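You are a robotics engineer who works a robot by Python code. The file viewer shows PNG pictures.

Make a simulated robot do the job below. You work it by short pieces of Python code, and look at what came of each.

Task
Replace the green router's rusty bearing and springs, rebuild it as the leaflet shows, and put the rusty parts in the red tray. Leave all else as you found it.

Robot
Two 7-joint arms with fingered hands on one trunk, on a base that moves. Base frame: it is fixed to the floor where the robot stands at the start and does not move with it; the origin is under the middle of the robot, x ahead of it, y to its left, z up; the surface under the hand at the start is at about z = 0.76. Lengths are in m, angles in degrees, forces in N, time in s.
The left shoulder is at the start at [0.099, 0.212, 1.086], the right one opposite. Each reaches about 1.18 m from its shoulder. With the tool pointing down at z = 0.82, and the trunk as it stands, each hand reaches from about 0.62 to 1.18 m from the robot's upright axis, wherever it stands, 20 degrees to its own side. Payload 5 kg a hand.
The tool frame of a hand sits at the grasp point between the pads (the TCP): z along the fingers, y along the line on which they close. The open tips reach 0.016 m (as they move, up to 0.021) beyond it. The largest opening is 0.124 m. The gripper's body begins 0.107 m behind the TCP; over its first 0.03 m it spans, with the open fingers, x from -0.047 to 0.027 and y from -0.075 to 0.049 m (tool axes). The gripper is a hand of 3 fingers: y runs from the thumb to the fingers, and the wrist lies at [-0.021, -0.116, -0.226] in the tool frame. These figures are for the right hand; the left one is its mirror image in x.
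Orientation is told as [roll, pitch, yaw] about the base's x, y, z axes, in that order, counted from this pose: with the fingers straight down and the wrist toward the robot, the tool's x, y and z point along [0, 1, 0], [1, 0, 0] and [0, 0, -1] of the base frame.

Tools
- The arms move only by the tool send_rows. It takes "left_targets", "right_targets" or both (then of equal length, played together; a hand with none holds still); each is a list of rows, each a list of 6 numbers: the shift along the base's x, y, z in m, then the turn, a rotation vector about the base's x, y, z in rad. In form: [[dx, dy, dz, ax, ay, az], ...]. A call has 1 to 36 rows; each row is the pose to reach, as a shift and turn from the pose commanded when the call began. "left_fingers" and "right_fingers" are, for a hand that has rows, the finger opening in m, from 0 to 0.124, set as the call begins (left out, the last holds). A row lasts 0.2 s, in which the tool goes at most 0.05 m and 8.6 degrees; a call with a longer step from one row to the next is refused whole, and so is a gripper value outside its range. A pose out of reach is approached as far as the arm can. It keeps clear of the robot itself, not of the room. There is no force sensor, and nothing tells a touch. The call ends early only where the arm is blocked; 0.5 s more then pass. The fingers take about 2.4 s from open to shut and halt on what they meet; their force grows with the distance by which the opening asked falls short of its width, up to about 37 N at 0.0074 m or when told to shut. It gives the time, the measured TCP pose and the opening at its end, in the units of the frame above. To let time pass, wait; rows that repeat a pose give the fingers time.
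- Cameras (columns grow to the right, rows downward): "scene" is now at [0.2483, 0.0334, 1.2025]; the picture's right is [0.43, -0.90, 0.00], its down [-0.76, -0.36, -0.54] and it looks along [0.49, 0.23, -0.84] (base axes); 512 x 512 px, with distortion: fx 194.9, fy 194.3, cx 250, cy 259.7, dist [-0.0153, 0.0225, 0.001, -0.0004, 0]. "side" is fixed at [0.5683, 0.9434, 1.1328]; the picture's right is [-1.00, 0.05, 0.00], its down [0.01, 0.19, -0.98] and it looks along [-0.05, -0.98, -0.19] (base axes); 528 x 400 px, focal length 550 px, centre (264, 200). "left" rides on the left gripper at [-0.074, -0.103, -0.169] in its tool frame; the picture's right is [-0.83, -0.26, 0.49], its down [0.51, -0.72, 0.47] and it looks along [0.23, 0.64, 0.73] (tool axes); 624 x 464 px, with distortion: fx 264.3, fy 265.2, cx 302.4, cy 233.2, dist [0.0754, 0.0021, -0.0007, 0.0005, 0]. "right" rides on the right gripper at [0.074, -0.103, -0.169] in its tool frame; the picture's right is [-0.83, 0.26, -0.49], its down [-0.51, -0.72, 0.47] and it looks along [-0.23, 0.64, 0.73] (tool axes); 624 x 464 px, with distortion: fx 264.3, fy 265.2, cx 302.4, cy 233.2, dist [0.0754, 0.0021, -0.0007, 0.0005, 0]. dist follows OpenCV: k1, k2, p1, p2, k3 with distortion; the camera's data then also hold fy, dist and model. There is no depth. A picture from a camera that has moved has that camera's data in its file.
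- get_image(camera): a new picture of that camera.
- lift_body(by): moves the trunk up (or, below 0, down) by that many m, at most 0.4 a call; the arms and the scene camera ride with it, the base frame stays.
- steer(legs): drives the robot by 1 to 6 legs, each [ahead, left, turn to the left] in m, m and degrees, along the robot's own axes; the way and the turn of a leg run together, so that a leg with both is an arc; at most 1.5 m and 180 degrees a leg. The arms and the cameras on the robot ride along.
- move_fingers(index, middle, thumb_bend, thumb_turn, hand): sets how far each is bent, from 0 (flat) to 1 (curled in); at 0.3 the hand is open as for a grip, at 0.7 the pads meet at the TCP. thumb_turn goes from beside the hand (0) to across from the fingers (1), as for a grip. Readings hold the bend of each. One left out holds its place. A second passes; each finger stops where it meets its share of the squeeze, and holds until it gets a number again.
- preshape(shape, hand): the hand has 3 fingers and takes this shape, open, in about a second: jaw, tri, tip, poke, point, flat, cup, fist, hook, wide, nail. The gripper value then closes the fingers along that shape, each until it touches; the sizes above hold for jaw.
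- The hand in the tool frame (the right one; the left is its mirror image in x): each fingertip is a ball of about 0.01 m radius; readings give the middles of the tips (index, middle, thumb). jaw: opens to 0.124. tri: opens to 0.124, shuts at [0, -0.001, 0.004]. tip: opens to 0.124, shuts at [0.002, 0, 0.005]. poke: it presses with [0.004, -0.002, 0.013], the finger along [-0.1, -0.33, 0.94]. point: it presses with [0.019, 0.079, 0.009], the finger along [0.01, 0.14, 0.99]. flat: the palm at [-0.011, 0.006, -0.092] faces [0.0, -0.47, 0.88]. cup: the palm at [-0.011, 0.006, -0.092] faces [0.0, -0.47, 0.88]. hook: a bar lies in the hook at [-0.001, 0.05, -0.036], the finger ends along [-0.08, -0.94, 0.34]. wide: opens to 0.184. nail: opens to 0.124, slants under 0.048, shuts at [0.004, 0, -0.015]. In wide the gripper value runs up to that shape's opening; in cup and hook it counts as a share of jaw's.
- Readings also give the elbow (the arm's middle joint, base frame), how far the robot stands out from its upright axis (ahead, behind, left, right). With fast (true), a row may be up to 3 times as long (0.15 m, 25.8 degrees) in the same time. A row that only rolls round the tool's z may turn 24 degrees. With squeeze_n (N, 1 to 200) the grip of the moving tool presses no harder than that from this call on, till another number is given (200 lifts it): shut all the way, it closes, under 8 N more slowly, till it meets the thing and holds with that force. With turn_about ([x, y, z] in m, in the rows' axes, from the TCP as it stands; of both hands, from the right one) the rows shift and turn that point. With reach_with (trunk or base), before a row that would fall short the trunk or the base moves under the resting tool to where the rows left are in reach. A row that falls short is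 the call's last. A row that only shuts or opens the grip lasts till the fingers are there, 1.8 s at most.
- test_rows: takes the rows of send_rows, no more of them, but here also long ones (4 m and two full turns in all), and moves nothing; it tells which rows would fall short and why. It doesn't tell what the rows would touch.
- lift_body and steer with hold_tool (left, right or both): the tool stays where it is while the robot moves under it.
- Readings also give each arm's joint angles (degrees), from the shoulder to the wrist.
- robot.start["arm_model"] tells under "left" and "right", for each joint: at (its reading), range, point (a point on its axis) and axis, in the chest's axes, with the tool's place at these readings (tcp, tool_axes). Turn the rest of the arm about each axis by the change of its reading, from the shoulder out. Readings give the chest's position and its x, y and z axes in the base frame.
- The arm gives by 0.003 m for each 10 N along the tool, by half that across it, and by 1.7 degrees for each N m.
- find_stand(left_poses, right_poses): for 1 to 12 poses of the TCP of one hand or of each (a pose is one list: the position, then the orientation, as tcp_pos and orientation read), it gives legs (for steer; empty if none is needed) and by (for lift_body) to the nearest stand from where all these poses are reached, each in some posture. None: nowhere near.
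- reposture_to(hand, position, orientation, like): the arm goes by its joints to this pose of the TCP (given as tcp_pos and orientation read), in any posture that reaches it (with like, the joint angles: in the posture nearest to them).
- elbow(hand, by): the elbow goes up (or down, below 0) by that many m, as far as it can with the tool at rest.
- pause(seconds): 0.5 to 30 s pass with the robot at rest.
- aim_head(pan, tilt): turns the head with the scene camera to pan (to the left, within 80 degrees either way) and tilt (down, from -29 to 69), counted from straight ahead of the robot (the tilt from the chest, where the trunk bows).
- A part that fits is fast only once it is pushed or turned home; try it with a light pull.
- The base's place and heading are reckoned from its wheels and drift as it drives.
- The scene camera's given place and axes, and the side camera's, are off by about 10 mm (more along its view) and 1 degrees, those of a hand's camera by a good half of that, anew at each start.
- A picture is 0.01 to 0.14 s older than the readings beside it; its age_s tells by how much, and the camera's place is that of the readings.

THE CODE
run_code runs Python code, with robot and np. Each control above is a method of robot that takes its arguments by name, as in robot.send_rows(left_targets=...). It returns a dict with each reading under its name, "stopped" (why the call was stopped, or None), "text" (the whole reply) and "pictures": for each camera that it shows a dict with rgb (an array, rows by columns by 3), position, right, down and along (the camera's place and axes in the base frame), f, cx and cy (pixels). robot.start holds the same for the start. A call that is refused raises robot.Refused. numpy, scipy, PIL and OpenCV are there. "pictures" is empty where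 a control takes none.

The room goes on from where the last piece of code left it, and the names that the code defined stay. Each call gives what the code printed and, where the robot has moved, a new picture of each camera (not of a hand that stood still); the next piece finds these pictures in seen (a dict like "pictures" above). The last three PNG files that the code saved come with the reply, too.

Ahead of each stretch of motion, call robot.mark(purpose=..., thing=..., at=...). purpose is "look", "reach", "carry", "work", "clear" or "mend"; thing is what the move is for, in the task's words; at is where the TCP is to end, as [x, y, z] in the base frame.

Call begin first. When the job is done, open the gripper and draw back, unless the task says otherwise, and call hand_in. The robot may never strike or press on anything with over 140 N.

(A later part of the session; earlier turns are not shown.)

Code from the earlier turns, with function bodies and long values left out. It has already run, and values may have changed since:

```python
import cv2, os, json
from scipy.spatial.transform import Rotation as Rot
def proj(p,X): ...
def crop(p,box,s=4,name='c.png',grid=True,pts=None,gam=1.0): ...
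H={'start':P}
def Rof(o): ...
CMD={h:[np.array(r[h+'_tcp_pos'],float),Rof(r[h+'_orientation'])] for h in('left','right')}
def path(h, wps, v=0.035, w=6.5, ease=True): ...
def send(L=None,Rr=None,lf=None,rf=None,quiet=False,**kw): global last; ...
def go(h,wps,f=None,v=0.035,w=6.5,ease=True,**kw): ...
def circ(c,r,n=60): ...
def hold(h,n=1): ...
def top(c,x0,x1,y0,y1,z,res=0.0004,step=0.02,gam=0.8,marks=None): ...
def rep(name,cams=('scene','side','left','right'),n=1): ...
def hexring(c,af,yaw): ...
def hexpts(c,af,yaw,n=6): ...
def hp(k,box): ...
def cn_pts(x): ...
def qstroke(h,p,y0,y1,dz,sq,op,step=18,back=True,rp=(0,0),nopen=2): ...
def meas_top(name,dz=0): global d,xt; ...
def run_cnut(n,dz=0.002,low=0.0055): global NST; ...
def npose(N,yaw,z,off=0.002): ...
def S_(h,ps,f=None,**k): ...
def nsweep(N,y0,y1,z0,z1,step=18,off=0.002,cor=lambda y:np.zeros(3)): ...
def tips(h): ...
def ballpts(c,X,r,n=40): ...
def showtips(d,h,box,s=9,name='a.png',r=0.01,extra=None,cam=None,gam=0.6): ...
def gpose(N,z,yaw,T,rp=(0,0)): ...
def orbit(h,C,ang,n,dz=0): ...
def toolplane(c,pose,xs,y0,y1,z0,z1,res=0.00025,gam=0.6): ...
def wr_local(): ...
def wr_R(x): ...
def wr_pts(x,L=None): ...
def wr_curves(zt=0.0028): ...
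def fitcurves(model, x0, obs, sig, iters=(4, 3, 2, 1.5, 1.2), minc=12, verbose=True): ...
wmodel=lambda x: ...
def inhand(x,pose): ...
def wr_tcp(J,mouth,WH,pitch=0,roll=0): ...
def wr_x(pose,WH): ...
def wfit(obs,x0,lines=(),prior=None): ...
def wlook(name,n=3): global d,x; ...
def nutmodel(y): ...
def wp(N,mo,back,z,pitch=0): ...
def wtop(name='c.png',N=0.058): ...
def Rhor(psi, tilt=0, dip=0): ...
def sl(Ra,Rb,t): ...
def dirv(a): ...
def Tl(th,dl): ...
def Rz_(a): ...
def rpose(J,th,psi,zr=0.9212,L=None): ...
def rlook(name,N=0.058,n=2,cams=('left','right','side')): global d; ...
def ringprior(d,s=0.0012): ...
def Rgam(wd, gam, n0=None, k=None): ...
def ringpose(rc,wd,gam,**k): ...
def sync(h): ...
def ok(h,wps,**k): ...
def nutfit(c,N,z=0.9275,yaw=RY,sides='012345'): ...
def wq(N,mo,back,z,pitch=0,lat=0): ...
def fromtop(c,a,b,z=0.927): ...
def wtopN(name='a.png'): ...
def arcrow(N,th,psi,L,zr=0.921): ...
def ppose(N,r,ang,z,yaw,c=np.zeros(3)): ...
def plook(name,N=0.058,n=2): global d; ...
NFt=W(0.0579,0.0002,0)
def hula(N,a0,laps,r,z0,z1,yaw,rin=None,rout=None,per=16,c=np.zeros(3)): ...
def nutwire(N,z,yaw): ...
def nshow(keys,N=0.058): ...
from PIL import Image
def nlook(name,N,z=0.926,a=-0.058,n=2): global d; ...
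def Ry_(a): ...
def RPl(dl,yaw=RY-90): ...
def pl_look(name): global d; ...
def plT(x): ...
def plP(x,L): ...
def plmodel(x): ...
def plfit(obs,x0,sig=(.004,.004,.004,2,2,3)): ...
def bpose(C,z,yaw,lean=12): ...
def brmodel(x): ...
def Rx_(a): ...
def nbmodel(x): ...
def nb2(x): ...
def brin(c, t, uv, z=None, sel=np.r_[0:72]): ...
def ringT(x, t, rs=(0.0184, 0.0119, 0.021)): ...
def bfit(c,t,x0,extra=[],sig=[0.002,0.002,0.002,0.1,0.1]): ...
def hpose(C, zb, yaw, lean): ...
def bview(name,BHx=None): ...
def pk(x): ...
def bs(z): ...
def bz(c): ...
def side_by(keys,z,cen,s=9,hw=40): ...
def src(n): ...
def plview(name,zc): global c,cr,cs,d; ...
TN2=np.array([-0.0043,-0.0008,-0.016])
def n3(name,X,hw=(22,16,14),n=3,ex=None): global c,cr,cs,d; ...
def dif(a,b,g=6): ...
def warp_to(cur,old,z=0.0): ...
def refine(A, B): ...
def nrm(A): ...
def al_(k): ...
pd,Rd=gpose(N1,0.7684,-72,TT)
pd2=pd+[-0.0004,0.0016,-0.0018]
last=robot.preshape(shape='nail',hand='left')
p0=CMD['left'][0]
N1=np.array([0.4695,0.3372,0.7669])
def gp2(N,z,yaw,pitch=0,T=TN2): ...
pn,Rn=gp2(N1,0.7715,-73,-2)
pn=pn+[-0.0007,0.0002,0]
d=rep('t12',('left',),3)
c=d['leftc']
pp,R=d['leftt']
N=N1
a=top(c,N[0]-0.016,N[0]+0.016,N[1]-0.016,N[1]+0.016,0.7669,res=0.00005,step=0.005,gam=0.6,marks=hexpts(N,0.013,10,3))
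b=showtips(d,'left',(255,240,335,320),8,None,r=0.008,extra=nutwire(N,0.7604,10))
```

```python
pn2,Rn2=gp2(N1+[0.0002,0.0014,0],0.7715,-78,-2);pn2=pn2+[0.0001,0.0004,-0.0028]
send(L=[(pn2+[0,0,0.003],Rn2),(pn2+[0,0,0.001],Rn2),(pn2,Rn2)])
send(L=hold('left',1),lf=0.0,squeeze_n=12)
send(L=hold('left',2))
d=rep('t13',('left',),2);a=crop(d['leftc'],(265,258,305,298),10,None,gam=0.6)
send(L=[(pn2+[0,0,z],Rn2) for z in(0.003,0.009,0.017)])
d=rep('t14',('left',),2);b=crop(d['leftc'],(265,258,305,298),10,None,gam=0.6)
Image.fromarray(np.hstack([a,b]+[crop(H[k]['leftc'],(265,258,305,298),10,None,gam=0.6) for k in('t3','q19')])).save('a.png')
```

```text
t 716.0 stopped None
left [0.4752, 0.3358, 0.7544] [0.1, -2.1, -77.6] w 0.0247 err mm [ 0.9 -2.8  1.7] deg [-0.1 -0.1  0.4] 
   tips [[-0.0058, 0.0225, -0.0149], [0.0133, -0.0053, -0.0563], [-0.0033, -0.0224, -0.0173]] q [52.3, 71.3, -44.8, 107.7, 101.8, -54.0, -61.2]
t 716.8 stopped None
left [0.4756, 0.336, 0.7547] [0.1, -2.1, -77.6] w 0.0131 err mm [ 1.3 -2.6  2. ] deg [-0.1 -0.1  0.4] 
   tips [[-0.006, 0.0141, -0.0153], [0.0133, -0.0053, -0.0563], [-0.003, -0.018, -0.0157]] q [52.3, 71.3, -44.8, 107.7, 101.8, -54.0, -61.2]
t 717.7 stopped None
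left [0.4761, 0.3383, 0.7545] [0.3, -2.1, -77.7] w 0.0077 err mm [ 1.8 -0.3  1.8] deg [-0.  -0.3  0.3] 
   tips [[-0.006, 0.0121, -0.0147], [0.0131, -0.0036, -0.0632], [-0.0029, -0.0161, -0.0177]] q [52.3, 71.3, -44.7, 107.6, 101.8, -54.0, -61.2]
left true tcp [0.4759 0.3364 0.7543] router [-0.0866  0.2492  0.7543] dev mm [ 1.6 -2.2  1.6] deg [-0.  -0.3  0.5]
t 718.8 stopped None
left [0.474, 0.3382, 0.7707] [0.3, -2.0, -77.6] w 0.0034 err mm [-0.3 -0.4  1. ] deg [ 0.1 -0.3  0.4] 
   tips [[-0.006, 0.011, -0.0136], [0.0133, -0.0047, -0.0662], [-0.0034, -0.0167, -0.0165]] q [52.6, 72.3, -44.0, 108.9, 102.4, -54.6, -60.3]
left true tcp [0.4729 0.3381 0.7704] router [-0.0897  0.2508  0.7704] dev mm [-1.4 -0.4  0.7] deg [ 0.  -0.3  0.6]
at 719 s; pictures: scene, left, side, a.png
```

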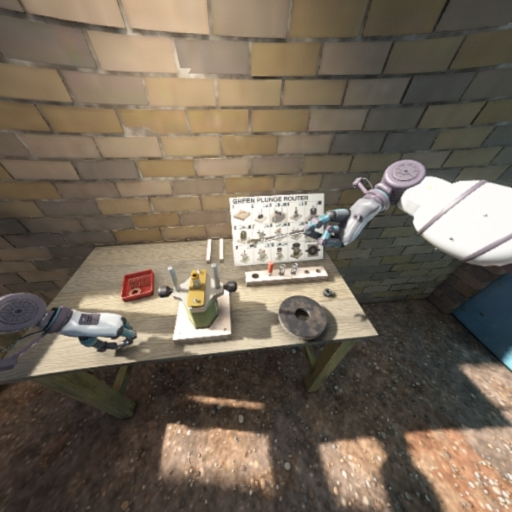

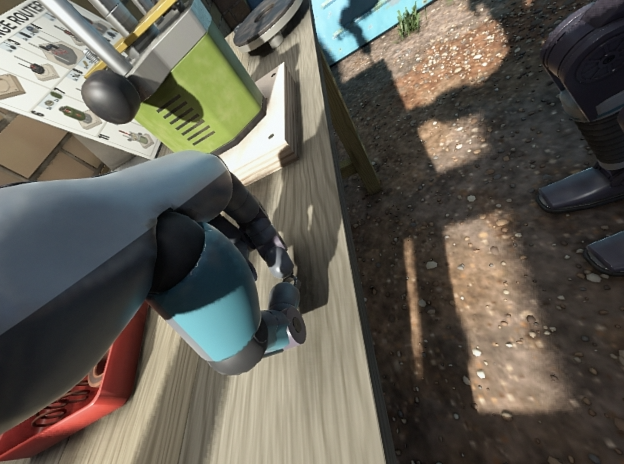

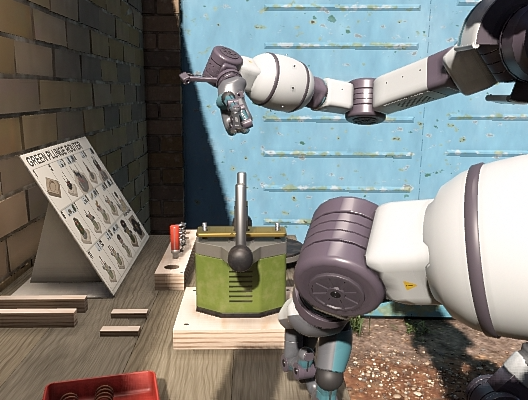

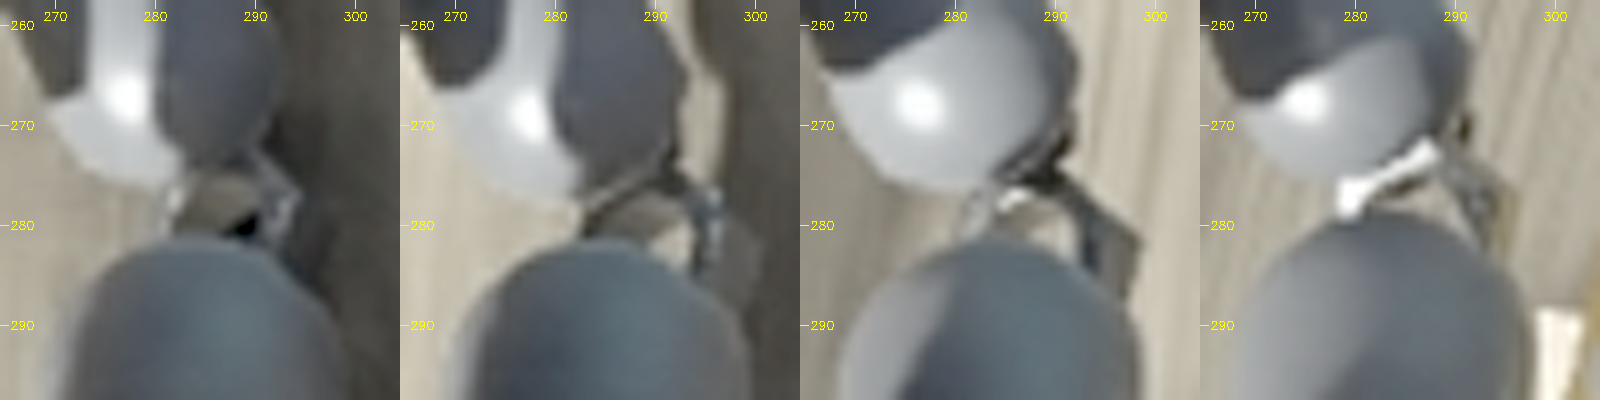

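```python
def nutT(x,t):
    # x: top centre in tool (3), rot about tool x,y (deg), yaw (deg)
    p,R=t;Q=Rot.from_euler('zxy',[x[5],x[3],x[4]],degrees=True).as_matrix()
    f=lambda P:p+(P@Q.T+x[:3])@R.T
    tp=hexpts(np.zeros(3),0.013,0,5);v=hexring(np.zeros(3),0.013,0)
    return np.vstack([f(tp),f(tp+[0,0,0.0065]),f(circ(np.zeros(3),0.004,16))]+[f(v+[0,0,0.0065*s]) for s in(.25,.5,.75)]),f(circ([0,0,0.0065],0.0035,16))
d=rep('t15',('left',),10)
T=[];U=[]
for k,x in(('t13',[-0.0052,-0.0018,-0.0125,0,0,5]),('t15',[-0.0055,-0.002,-0.0095,0,0,5]),('t3',[-0.0045,-0.002,-0.0095,0,0,5]),('q19',[-0.0045,-0.001,-0.0115,0,0,5])):
    cc=H[k]['leftc'];a,b=nutT(np.array(x),H[k]['leftt'])
    T.append(crop(cc,(276,266,304,294),15,None,gam=0.5));U.append(crop(cc,(276,266,304,294),15,None,gam=0.5,pts=proj(cc,np.vstack([a,b]))))
Image.fromarray(np.vstack([np.hstack(T),np.hstack(U)])).save('a.png')
```

```text
left true tcp [0.4729 0.3381 0.7704] router [-0.0897  0.2508  0.7704] dev mm [-1.4 -0.4  0.7] deg [ 0.  -0.3  0.6]
at 719 s; pictures: a.png
```

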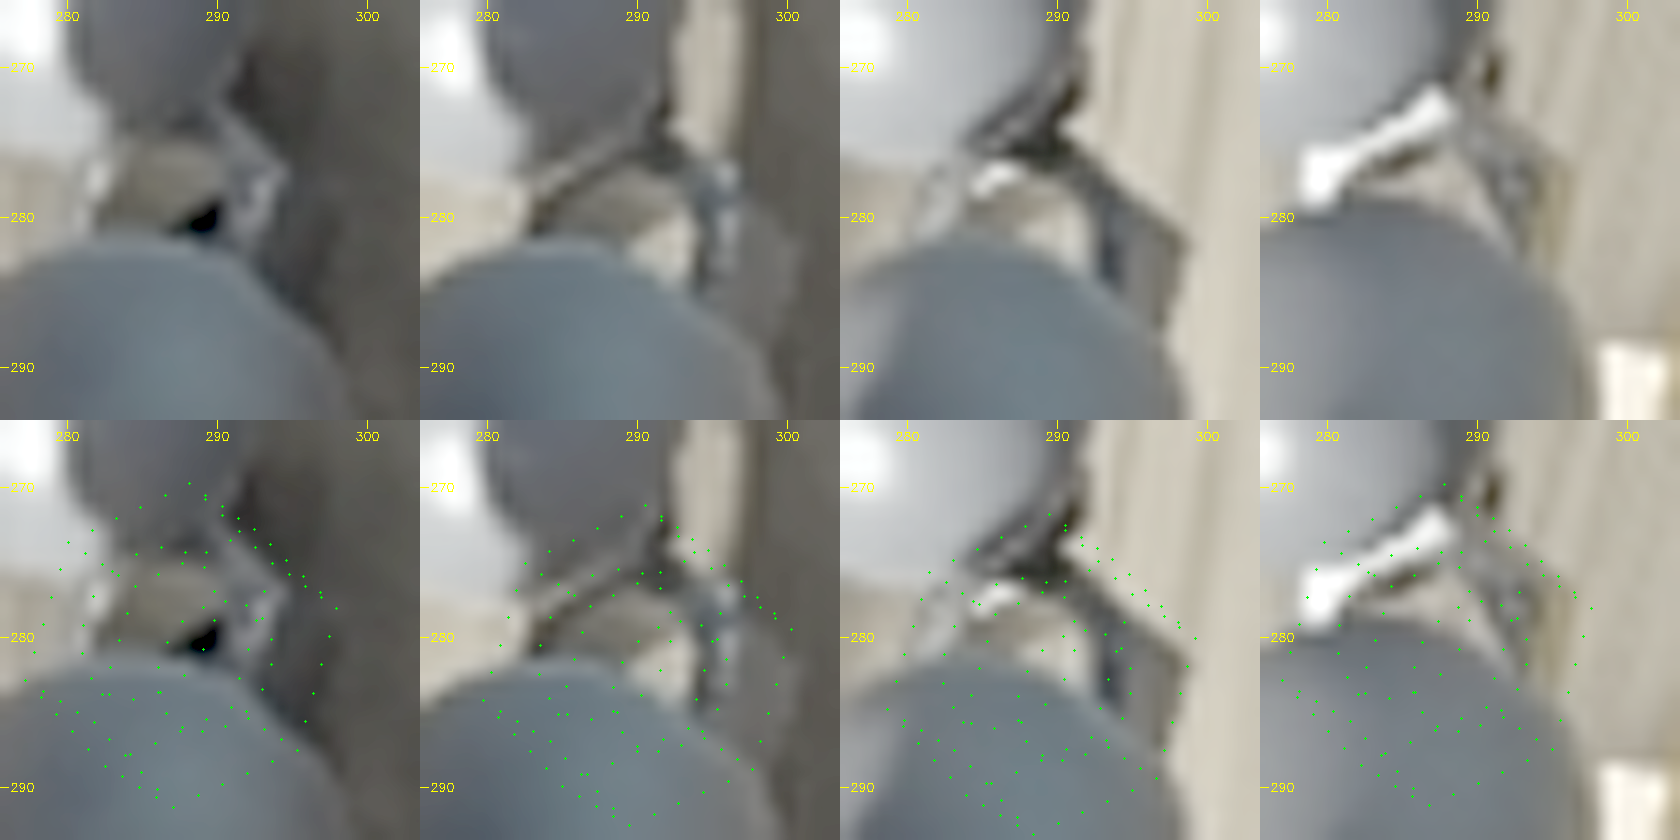

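```python
p0,R0=CMD['left']
robot.mark(purpose='carry',thing='stud nut',at=[float(v) for v in gpose(NFt,0.937,-70,TN2)[0]])
go('left',[(np.array([0.585,0.265,0.768]),None)],v=0.025)
d=rep('t16',('left','side'),4)
T=[crop(H[k]['leftc'],(276,266,304,294),18,None,gam=0.5) for k in('t15','t16')]
pp,R=d['leftt'];m=proj(d['sidec'],pp+R@np.array([-0.005,-0.002,-0.006]))[0].astype(int)
T.append(crop(d['side'],(m[0]-14,m[1]-16,m[0]+14,m[1]+12),18,None,gam=0.6))
Image.fromarray(np.hstack(T)).save('a.png')
```

```text
t 721.0 stopped None
left [0.5848, 0.2638, 0.7683] [0.2, -2.0, -77.6] w 0.0027 err mm [-0.2 -1.2  0.3] deg [ 0.  -0.2  0.4] 
   tips [[-0.0058, 0.0114, -0.0127], [0.0115, -0.0028, -0.0702], [-0.0034, -0.0167, -0.0165]] q [65.6, 55.7, -48.5, 96.9, 93.8, -62.8, -54.3]
left true tcp [0.5851 0.2631 0.7694] router [0.0245 0.1788 0.7694] dev mm [ 0.1 -1.9  1.4] deg [ 0.1 -0.3  0.5]
at 721 s; pictures: scene, left, side, a.png
```

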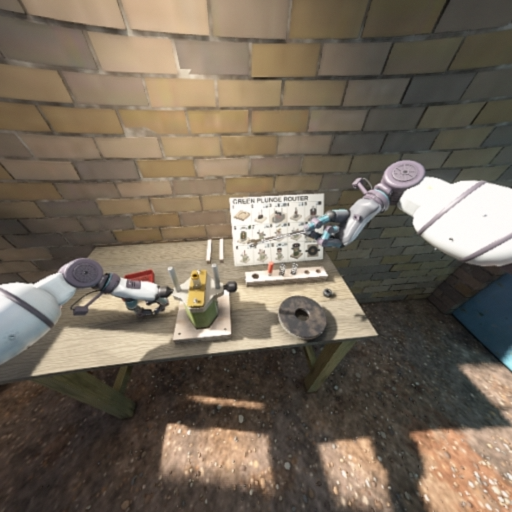

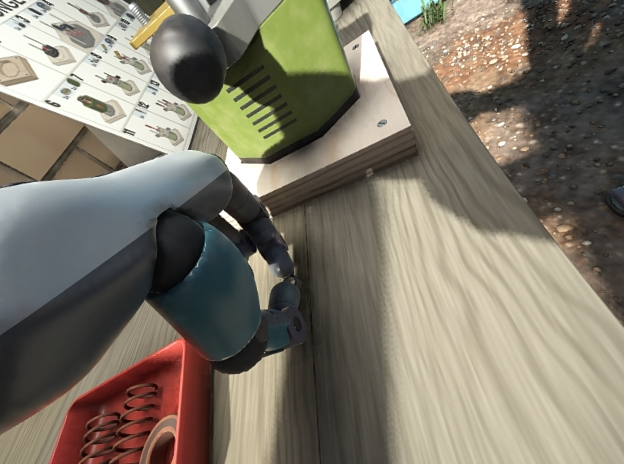

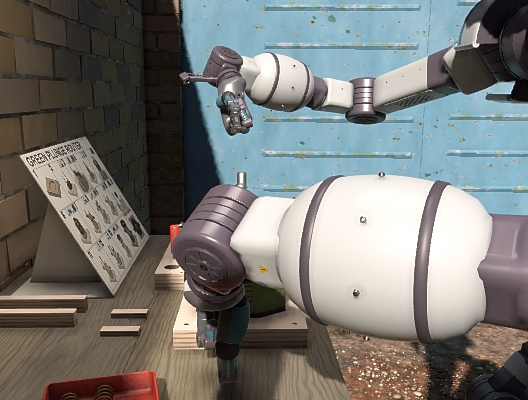

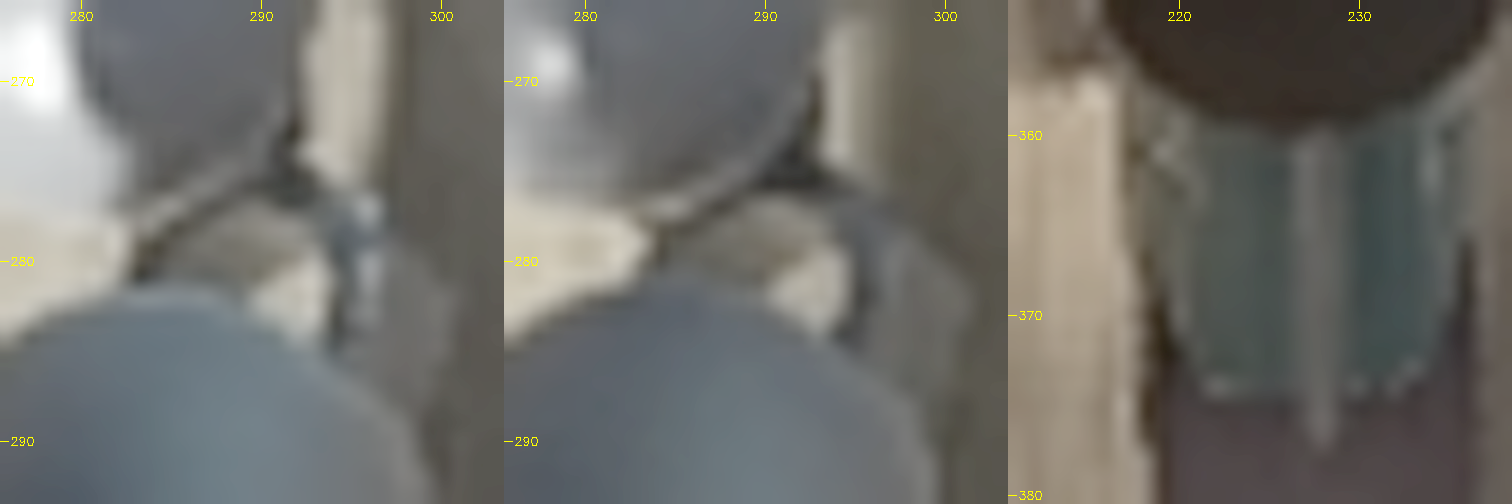

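```python
T=[top(H[k]['leftc'],0.70,0.79,0.085,0.145,0.771,res=0.00012,step=0.01,gam=0.8) for k in('s34','r21','t6')]
Image.fromarray(np.hstack(T)).save('a.png')
```

```text
at 721 s; pictures: a.png
```

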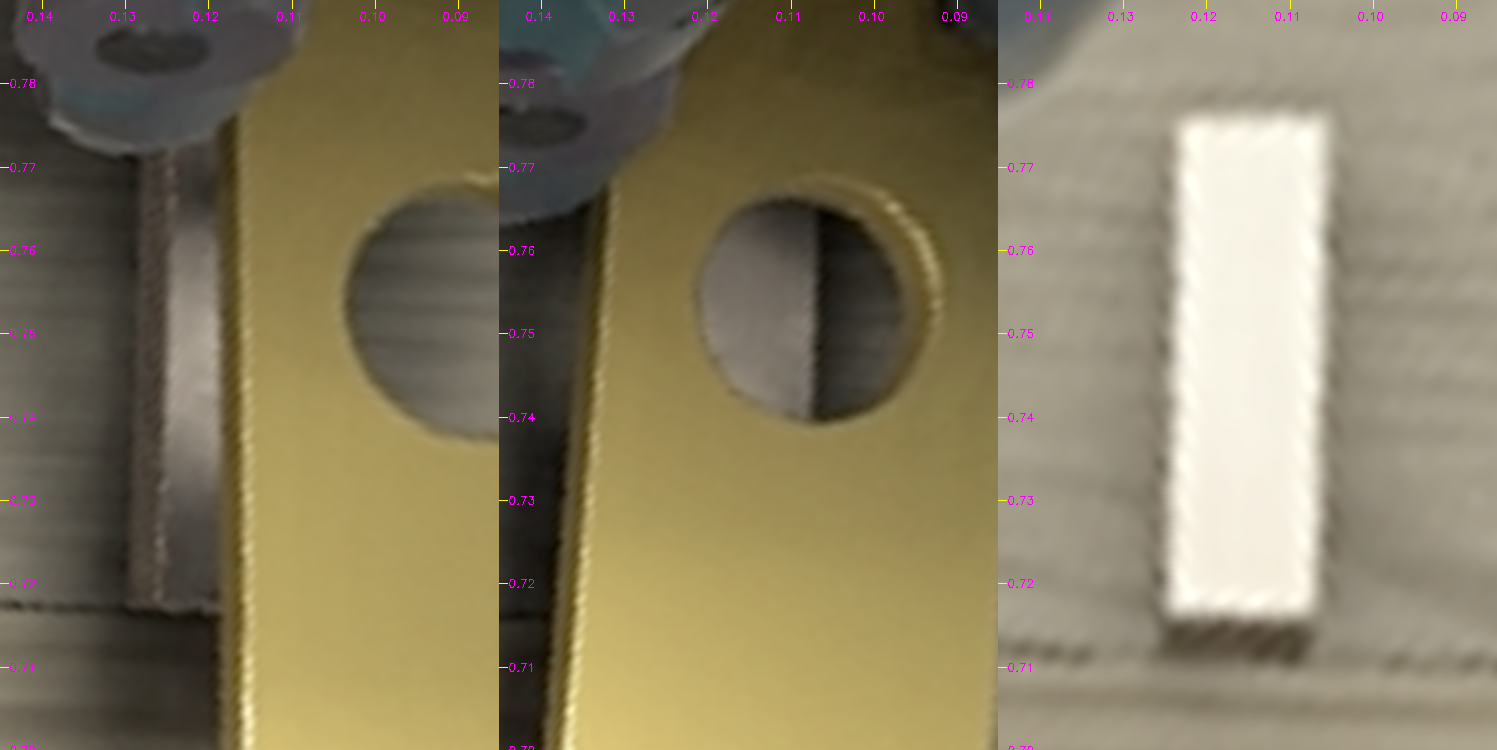

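```python
NS=np.array([0.745,0.1122,0.7775])
TNb=np.array([-0.0065,-0.002,-0.002])
ps,Rs=gp2(NS,0.771,-85,0,TNb);print(ps)
wps=[(np.array([0.63,0.245,0.790]),None),(np.array([0.685,0.215,0.792]),Rof([0,0,-80])),(ps+[-0.003,0.02,0.016],Rs),(ps+[0,0,0.006],Rs,0.015)]
robot.mark(purpose='mend',thing='stud nut',at=[float(v) for v in ps])
if ok('left',wps):
    go('left',wps,v=0.035)
    d=rep('t17',('left','side'),3);c=d['leftc'];pp,R=d['leftt']
    edge=np.array([[x,y-0.03*(x-0.745),0.771] for x in np.arange(0.716,0.777,0.002) for y in(0.1065,0.1245)])
    a=crop(c,(265,255,335,315),12,'a.png',gam=0.6,pts=proj(c,np.vstack([edge,hexpts(pp+R@np.array([-0.0065,-0.002,-0.0085]),0.013,0,3)])))
    print('nut',pp+R@TNb)
```

```text
[0.7516 0.1108 0.769 ]
t 723.3 stopped None
left [0.7521, 0.1092, 0.7751] [0.2, 0.2, -84.8] w 0.0027 err mm [ 0.5 -1.6  0.1] deg [ 0.2 -0.2  0.2] 
   tips [[-0.0058, 0.0114, -0.0127], [0.0115, -0.0028, -0.0702], [-0.0034, -0.0167, -0.0165]] q [83.6, 28.2, -55.3, 66.2, 87.8, -72.1, -61.0]
left true tcp [0.7519 0.1092 0.7745] router [0.1955 0.0295 0.7745] dev mm [ 0.2 -1.6 -0.5] deg [ 0.3 -0.3  0.2]
nut [0.7452 0.1106 0.7765]
at 723 s; pictures: scene, left, side, a.png
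```

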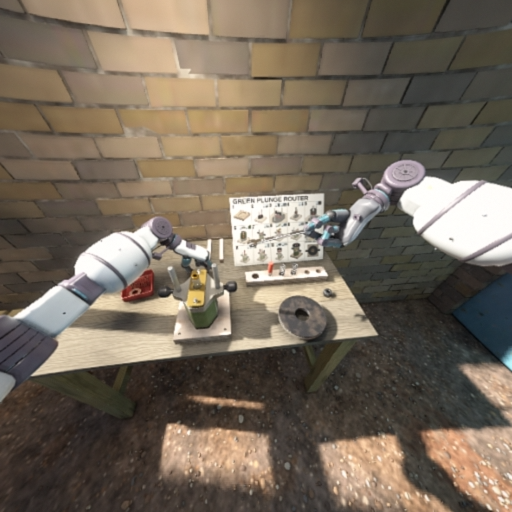

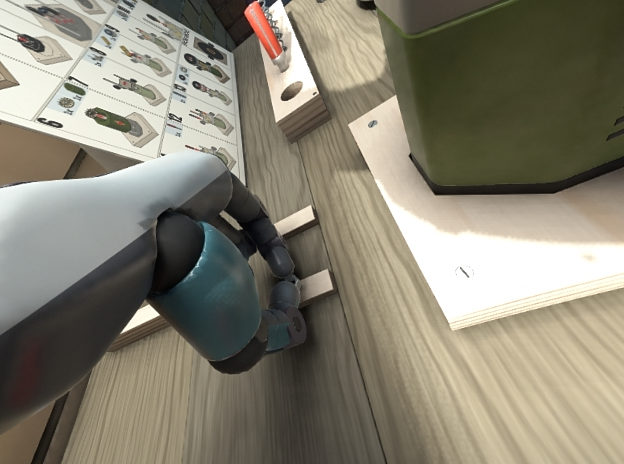

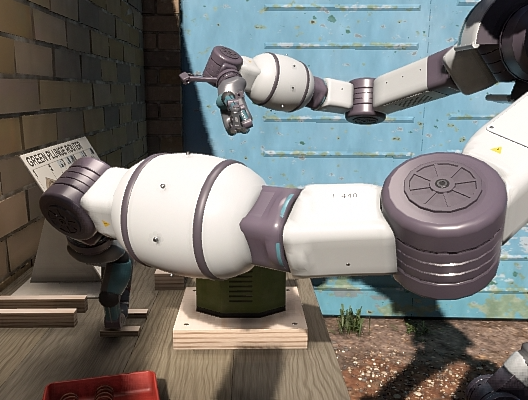

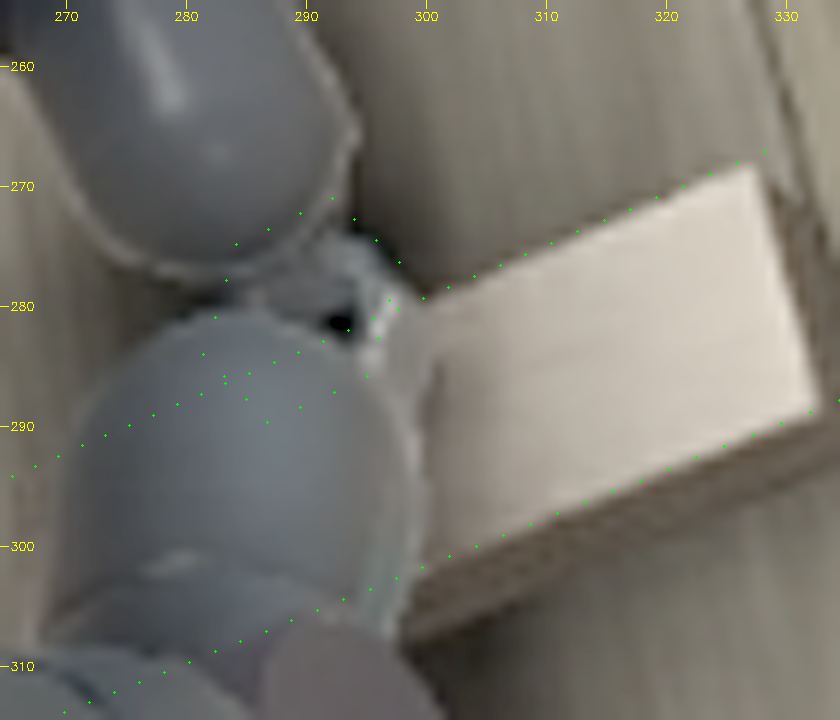

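```python
ps2=ps+[0,0.0019,0]
send(L=[(ps2+[0,0,z],Rs) for z in(0.004,0.002,0.0003,-0.001)])
send(L=hold('left',1),lf=0.012,quiet=True)
send(L=hold('left',1)+[(ps2+[0,0,z],Rs) for z in(0.0,0.001)],lf=0.023)
d=rep('t18',('left','side'),3);c=d['leftc'];pp,R=d['leftt'];N=NS
a=top(c,N[0]-0.016,N[0]+0.016,N[1]-0.016,N[1]+0.016,0.7775,res=0.00005,step=0.005,gam=0.6,marks=hexpts(N,0.013,0,3))
b=showtips(d,'left',(255,240,335,320),8,None,r=0.008,extra=np.vstack([edge,nutwire(N,0.771,0)]))
Image.fromarray(np.hstack([a[:640,:640],b])).save('a.png')
```

```text
t 724.5 stopped None
left [0.7524, 0.1121, 0.7684] [0.3, 0.1, -84.8] w 0.0028 err mm [ 0.8 -0.6  0.4] deg [ 0.1 -0.3  0.2] 
   tips [[-0.0057, 0.0108, -0.014], [0.0115, -0.0028, -0.0702], [-0.0034, -0.0167, -0.0165]] q [83.3, 28.0, -55.2, 65.6, 87.8, -71.9, -61.8]
t 727.3 stopped None
left [0.7515, 0.1114, 0.7695] [0.3, 0.1, -84.8] w 0.0223 err mm [-0.1 -1.3 -0.5] deg [ 0.1 -0.3  0.2] 
   tips [[-0.0055, 0.0222, -0.0138], [0.0122, -0.004, -0.057], [-0.0034, -0.0222, -0.0154]] q [83.3, 28.1, -55.2, 65.8, 87.8, -71.9, -61.6]
left true tcp [0.7519 0.1119 0.7699] router [0.1954 0.0321 0.7699] dev mm [ 0.2 -0.8 -0.1] deg [ 0.2 -0.4  0.2]
at 727 s; pictures: scene, left, side, a.png
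```

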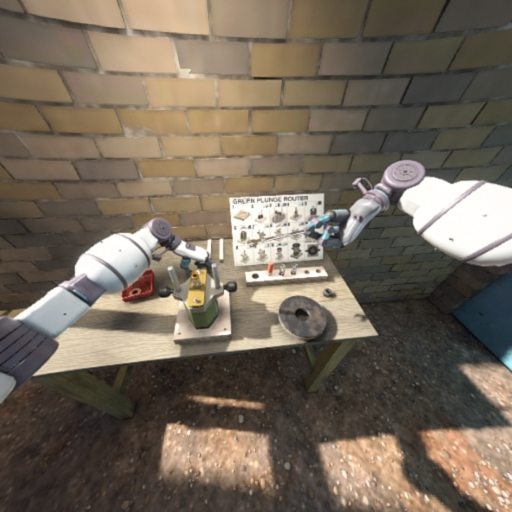

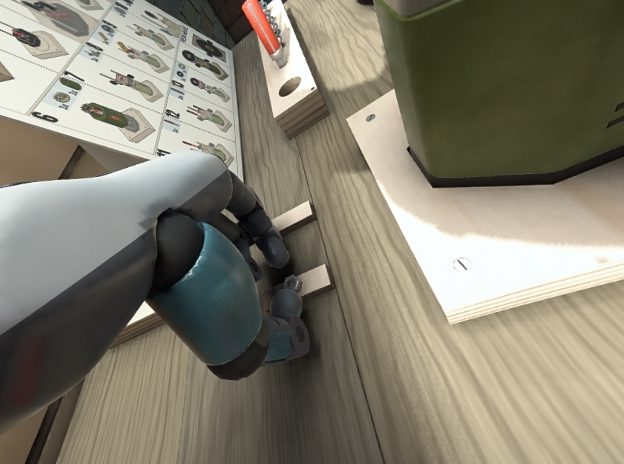

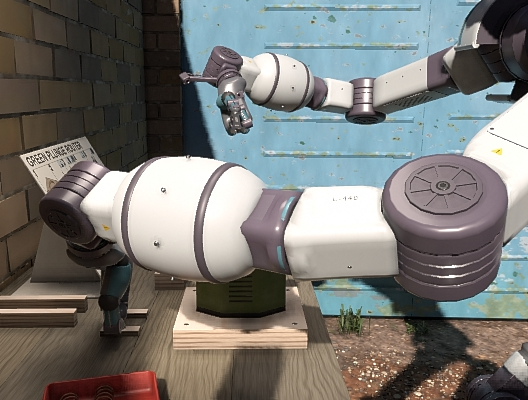

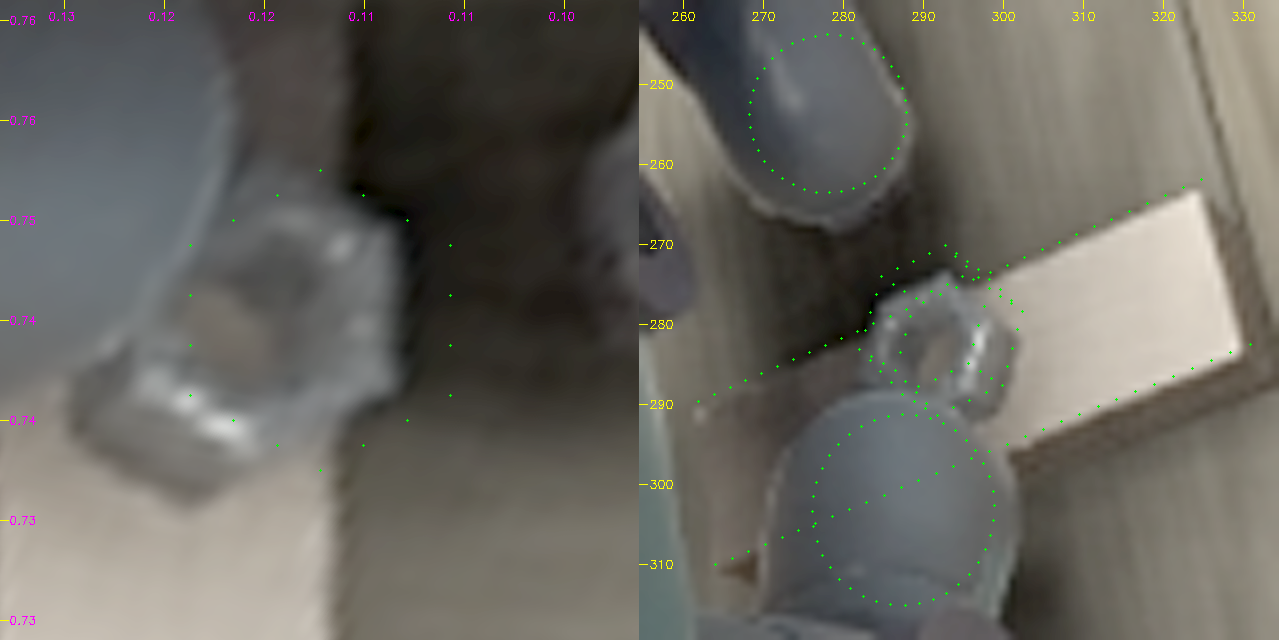

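```python
TC=np.array([-0.0045,-0.0017,-0.0157])
N2=np.array([0.7454,0.1121,0.0])
pq,Rq=gp2(N2,0.7772,-85,9.5,TC);pq=pq+[-0.0002,0.0008,0];print(pq)
send(L=path('left',[(pq+[0,0,0.004],Rq),(pq,Rq,0.002)],w=4,ease=False))
d=rep('t19',('left','side'),2);c=d['leftc'];pp,R=d['leftt']
for t_ in last['left_fingertips']: print(pp+R@np.array(t_))
b=showtips(d,'left',(250,240,330,320),9,'a.png',r=0.008,extra=np.vstack([edge,nutwire(np.array([0.7455,0.1148]),0.771,0)]))
```

```text
[0.7496 0.1142 0.7614]
t 728.6 stopped None
left [0.7493, 0.1148, 0.7611] [0.4, 9.3, -84.8] w 0.0223 err mm [-0.3  0.6 -0.3] deg [-0.2 -0.4  0.1] 
   tips [[-0.0055, 0.0222, -0.0138], [0.0122, -0.004, -0.057], [-0.0034, -0.0222, -0.0154]] q [85.7, 26.9, -59.6, 66.3, 81.1, -74.2, -56.3]
left true tcp [0.7492 0.1136 0.7613] router [0.1927 0.0338 0.7613] dev mm [-0.4 -0.6 -0.2] deg [-0.2 -0.5  0.3]
[0.7459 0.0891 0.7713]
[0.7614 0.1095 0.8183]
[0.7439 0.1327 0.78  ]
at 729 s; pictures: scene, left, side, a.png
```

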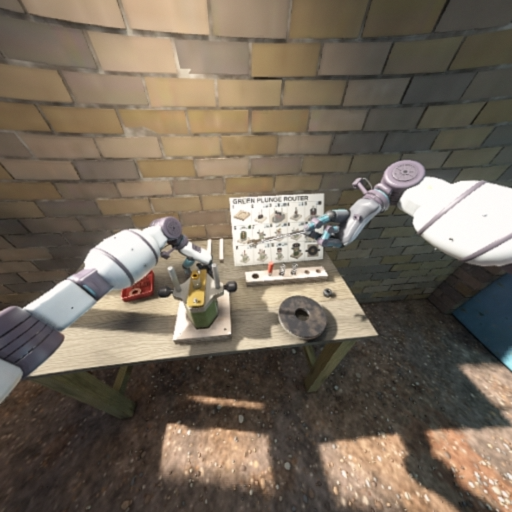

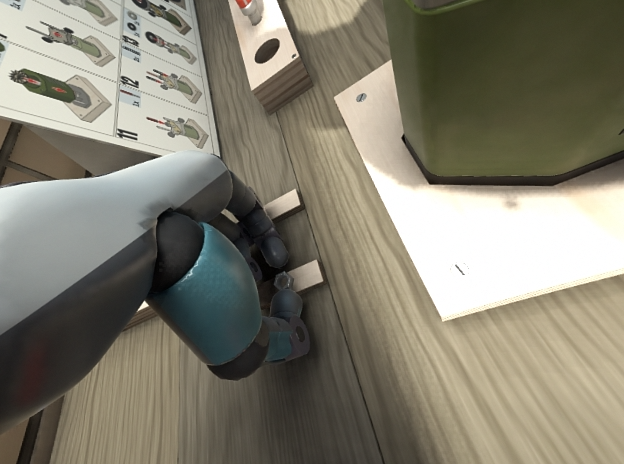

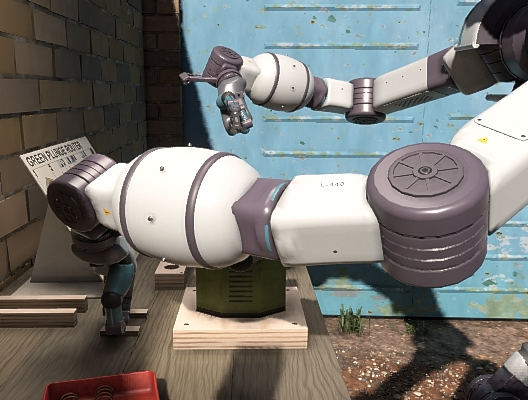

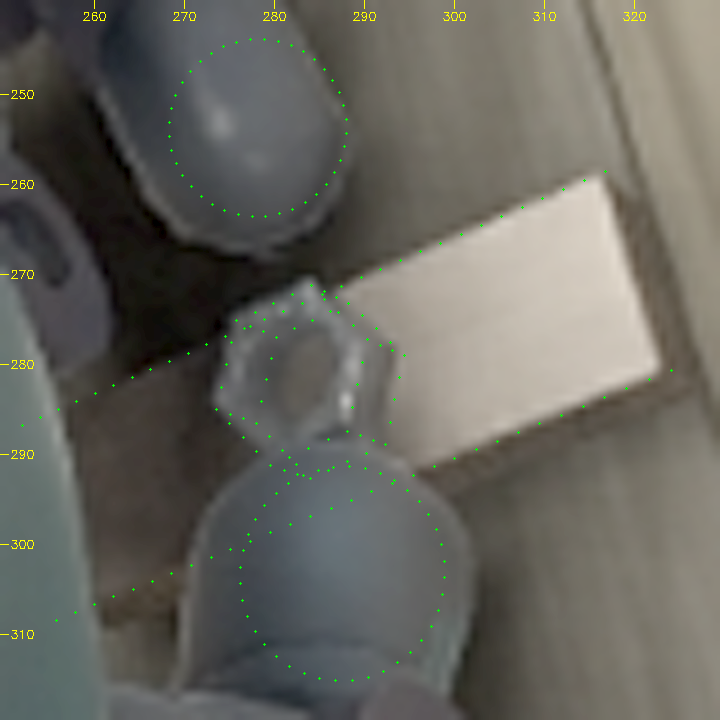

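```python
pq2=pq+[0.0009,0.0005,0.0011]
send(L=[(pq2,Rq)]*2,quiet=True)
send(L=hold('left',1),lf=0.0,squeeze_n=7)
send(L=hold('left',2))
d=rep('t20',('left',),3);a=crop(d['leftc'],(265,258,305,298),13,None,gam=0.5)
send(L=[(pq2+[0,0,z],Rq) for z in(0.002,0.007,0.013,0.017)])
d=rep('t21',('left',),3);b=crop(d['leftc'],(265,258,305,298),13,None,gam=0.5)
Image.fromarray(np.hstack([a,b])).save('a.png')
```

```text
t 730.8 stopped None
left [0.7516, 0.1125, 0.7619] [0.4, 9.3, -84.8] w 0.0091 err mm [ 1.1 -2.2 -0.6] deg [-0.2 -0.4  0.1] 
   tips [[-0.0059, 0.0133, -0.0155], [0.0121, -0.0055, -0.0672], [-0.0031, -0.0151, -0.0183]] q [85.9, 26.7, -59.6, 66.0, 81.2, -74.3, -56.3]
t 731.3 stopped None
left [0.7516, 0.1125, 0.7619] [0.4, 9.3, -84.8] w 0.0091 err mm [ 1.1 -2.2 -0.6] deg [-0.2 -0.4  0.1] 
   tips [[-0.0059, 0.0133, -0.0155], [0.0117, -0.0026, -0.0711], [-0.0031, -0.0151, -0.0183]] q [85.9, 26.7, -59.6, 66.0, 81.2, -74.3, -56.3]
left true tcp [0.7514 0.1121 0.7629] router [0.1949 0.0323 0.7629] dev mm [ 0.9 -2.6  0.4] deg [-0.2 -0.4  0.2]
t 732.6 stopped None
left [0.7512, 0.1151, 0.781] [0.4, 9.3, -84.8] w 0.0045 err mm [0.7 0.4 1.5] deg [-0.2 -0.4  0.1] 
   tips [[-0.0057, 0.0106, -0.0144], [0.0121, -0.0048, -0.0664], [-0.0028, -0.0147, -0.0157]] q [86.6, 27.3, -59.1, 67.3, 81.3, -75.5, -55.3]
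left true tcp [0.7505 0.1142 0.7803] router [0.1939 0.0344 0.7803] dev mm [-0.  -0.5  0.8] deg [-0.2 -0.5  0.4]
at 733 s; pictures: scene, left, side, a.png
```

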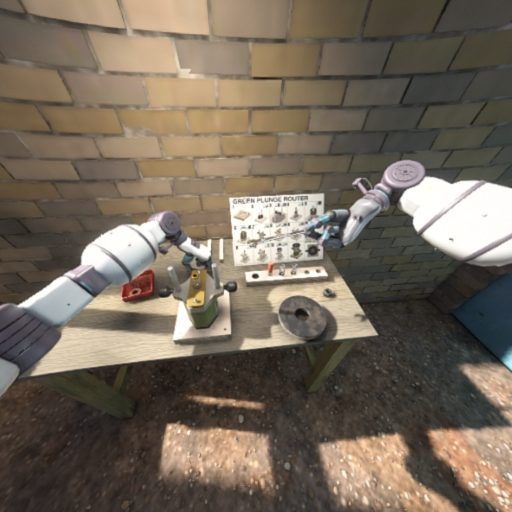

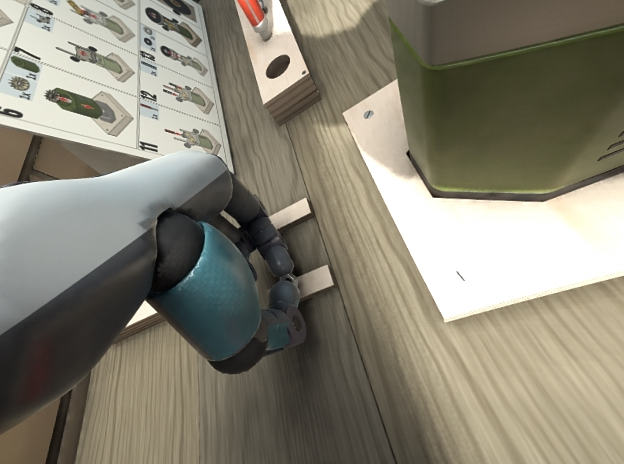

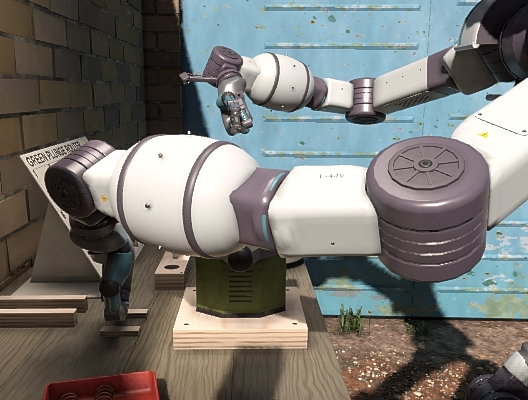

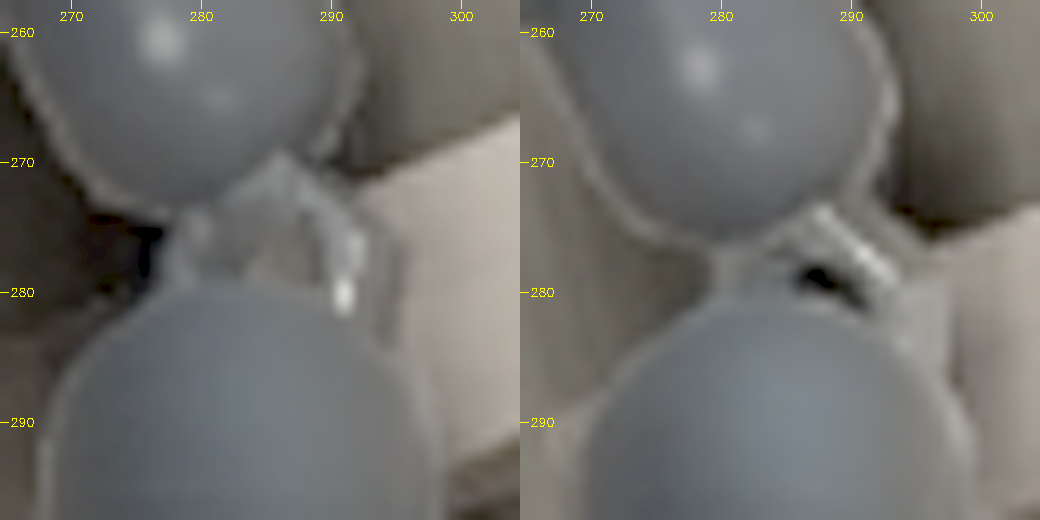

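```python
TNc=np.array([-0.0048,-0.002,-0.003])
pg,Rg=gp2(NFt,0.9395,-40,0,TNc);print(pg)
robot.mark(purpose='carry',thing='stud nut',at=[float(v) for v in gp2(NFt,0.926,-40,0,TNc)[0]])
wps=[(np.array([0.735,0.108,0.86]),Rof([0,0,-80])@Rx_(5)),(np.array([0.69,0.098,0.944]),Rof([0,0,-60])),(pg+[0.012,0.002,0.006],Rof([0,0,-42])),(pg,Rg,0.01)]
if ok('left',wps):
    send(L=hold('left',1),squeeze_n=10)
    if last['left_gripper_width']>0.002:
        go('left',wps,v=0.035,w=6)
        n3('t22',np.r_[NFt[:2],0.940],hw=(20,14,14),ex=circ(np.r_[NFt[:2],0.933],0.004,12))
```

```text
[0.6182 0.086  0.9365]
t 733.3 stopped None
left [0.7512, 0.1151, 0.7809] [0.4, 9.3, -84.8] w 0.0045 err mm [0.7 0.4 1.4] deg [-0.2 -0.4  0.1] 
   tips [[-0.0057, 0.0106, -0.0144], [0.0123, -0.0047, -0.0668], [-0.0028, -0.0147, -0.0157]] q [86.6, 27.3, -59.1, 67.2, 81.3, -75.5, -55.3]
t 736.4 stopped None
left [0.618, 0.0851, 0.9366] [0.0, -0.1, -40.1] w 0.0045 err mm [-0.2 -0.9  0.1] deg [-0.1 -0.1 -0.1] 
   tips [[-0.0057, 0.0106, -0.0144], [0.0126, -0.0041, -0.0699], [-0.0028, -0.0147, -0.0157]] q [82.0, 44.0, -54.0, 114.0, 58.4, -72.6, 18.8]
left true tcp [0.6176 0.0843 0.9364] router [0.0619 0.0009 0.9364] dev mm [-0.6 -1.8 -0.1] deg [ 0.  -0.1  0. ]
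right true tcp [ 0.5573 -0.2338  1.0942] router [ 0.0102 -0.3186  1.0942] dev mm [-0.7 -0.2 -0. ] deg [ 0.  -0.2  0.2]
at 736 s; pictures: scene, left, side, a.png
```

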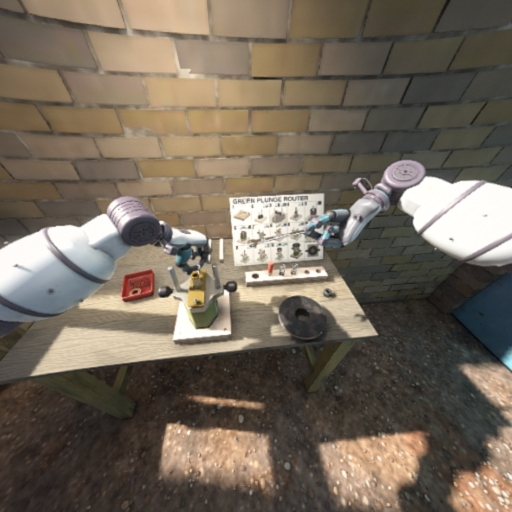

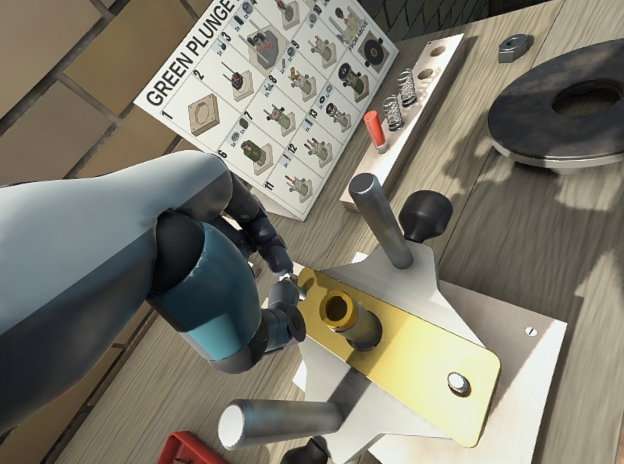

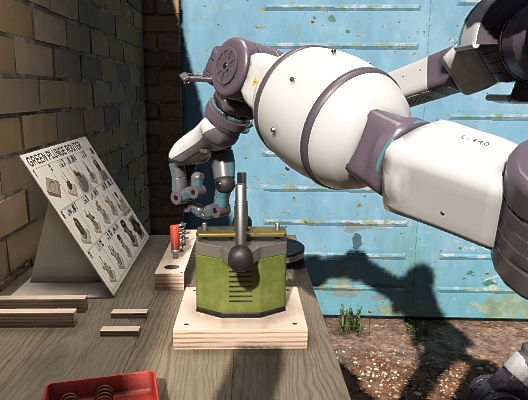

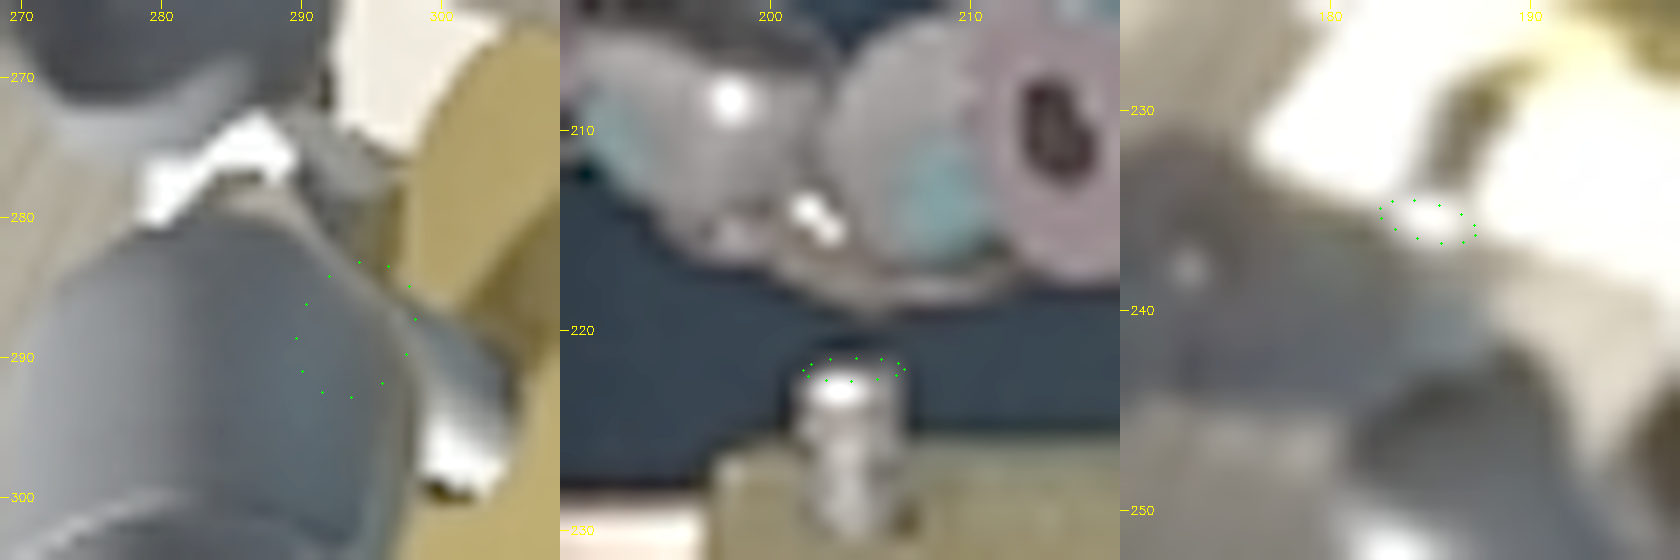

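```python
d=rep('t23',('left','side'),8);c=d['leftc'];cs=d['sidec'];t=d['leftt']
def nutE(x,t):
    p,R=t;Q=Rot.from_euler('zxy',[x[5],x[3],x[4]],degrees=True).as_matrix()
    f=lambda P:p+(P@Q.T+x[:3])@R.T      # origin: nut middle
    return f(hexring([0,0,-0.00325],0.013,0)),f(hexring([0,0,0.00325],0.013,0)),f(circ([0,0,-0.00325],0.004,16)),f(circ([0,0,0.00325],0.004,16))
def drawnut(cam,x,t,box,s,gam=0.6):
    im=crop(cam,box,s,None,gam=gam);A,B,C,D=[((proj(cam,P)-box[:2]+0.5)*s).astype(np.int32) for P in nutE(x,t)]
    cv2.polylines(im,[A],True,(0,255,0),1);cv2.polylines(im,[B],True,(255,0,0),1);cv2.polylines(im,[C],True,(0,255,255),1);cv2.polylines(im,[D],True,(255,128,0),1)
    for a,b in zip(A,B): cv2.line(im,tuple(map(int,a)),tuple(map(int,b)),(255,0,255),1)
    return im
print(Rot.from_euler('x',-25,degrees=True).apply([0,0.0065,0]))
T=[];U=[]
for x in([-0.0045,-0.0015,-0.008,0,0,5],[-0.0045,-0.0015,-0.009,-15,0,5],[-0.0045,-0.0015,-0.009,-30,0,5]):
    T.append(drawnut(c,np.array(x),t,np.array([274,266,302,294]),19));U.append(drawnut(cs,np.array(x),t,np.array([194,207,214,227]),26))
Image.fromarray(np.vstack([np.hstack(T)[:,:1560],np.hstack(U)])).save('a.png')
Image.fromarray(np.hstack([crop(c,(274,266,302,294),26,None,gam=1.0)[:720],crop(cs,(194,207,214,227),36,None,gam=0.8)])).save('b.png')
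```

```text
left true tcp [0.6175 0.0843 0.9364] router [0.0618 0.0009 0.9364] dev mm [-0.7 -1.8 -0.1] deg [ 0.  -0.1  0. ]
[ 0.      0.0059 -0.0027]
at 736 s; pictures: a.png, b.png
```

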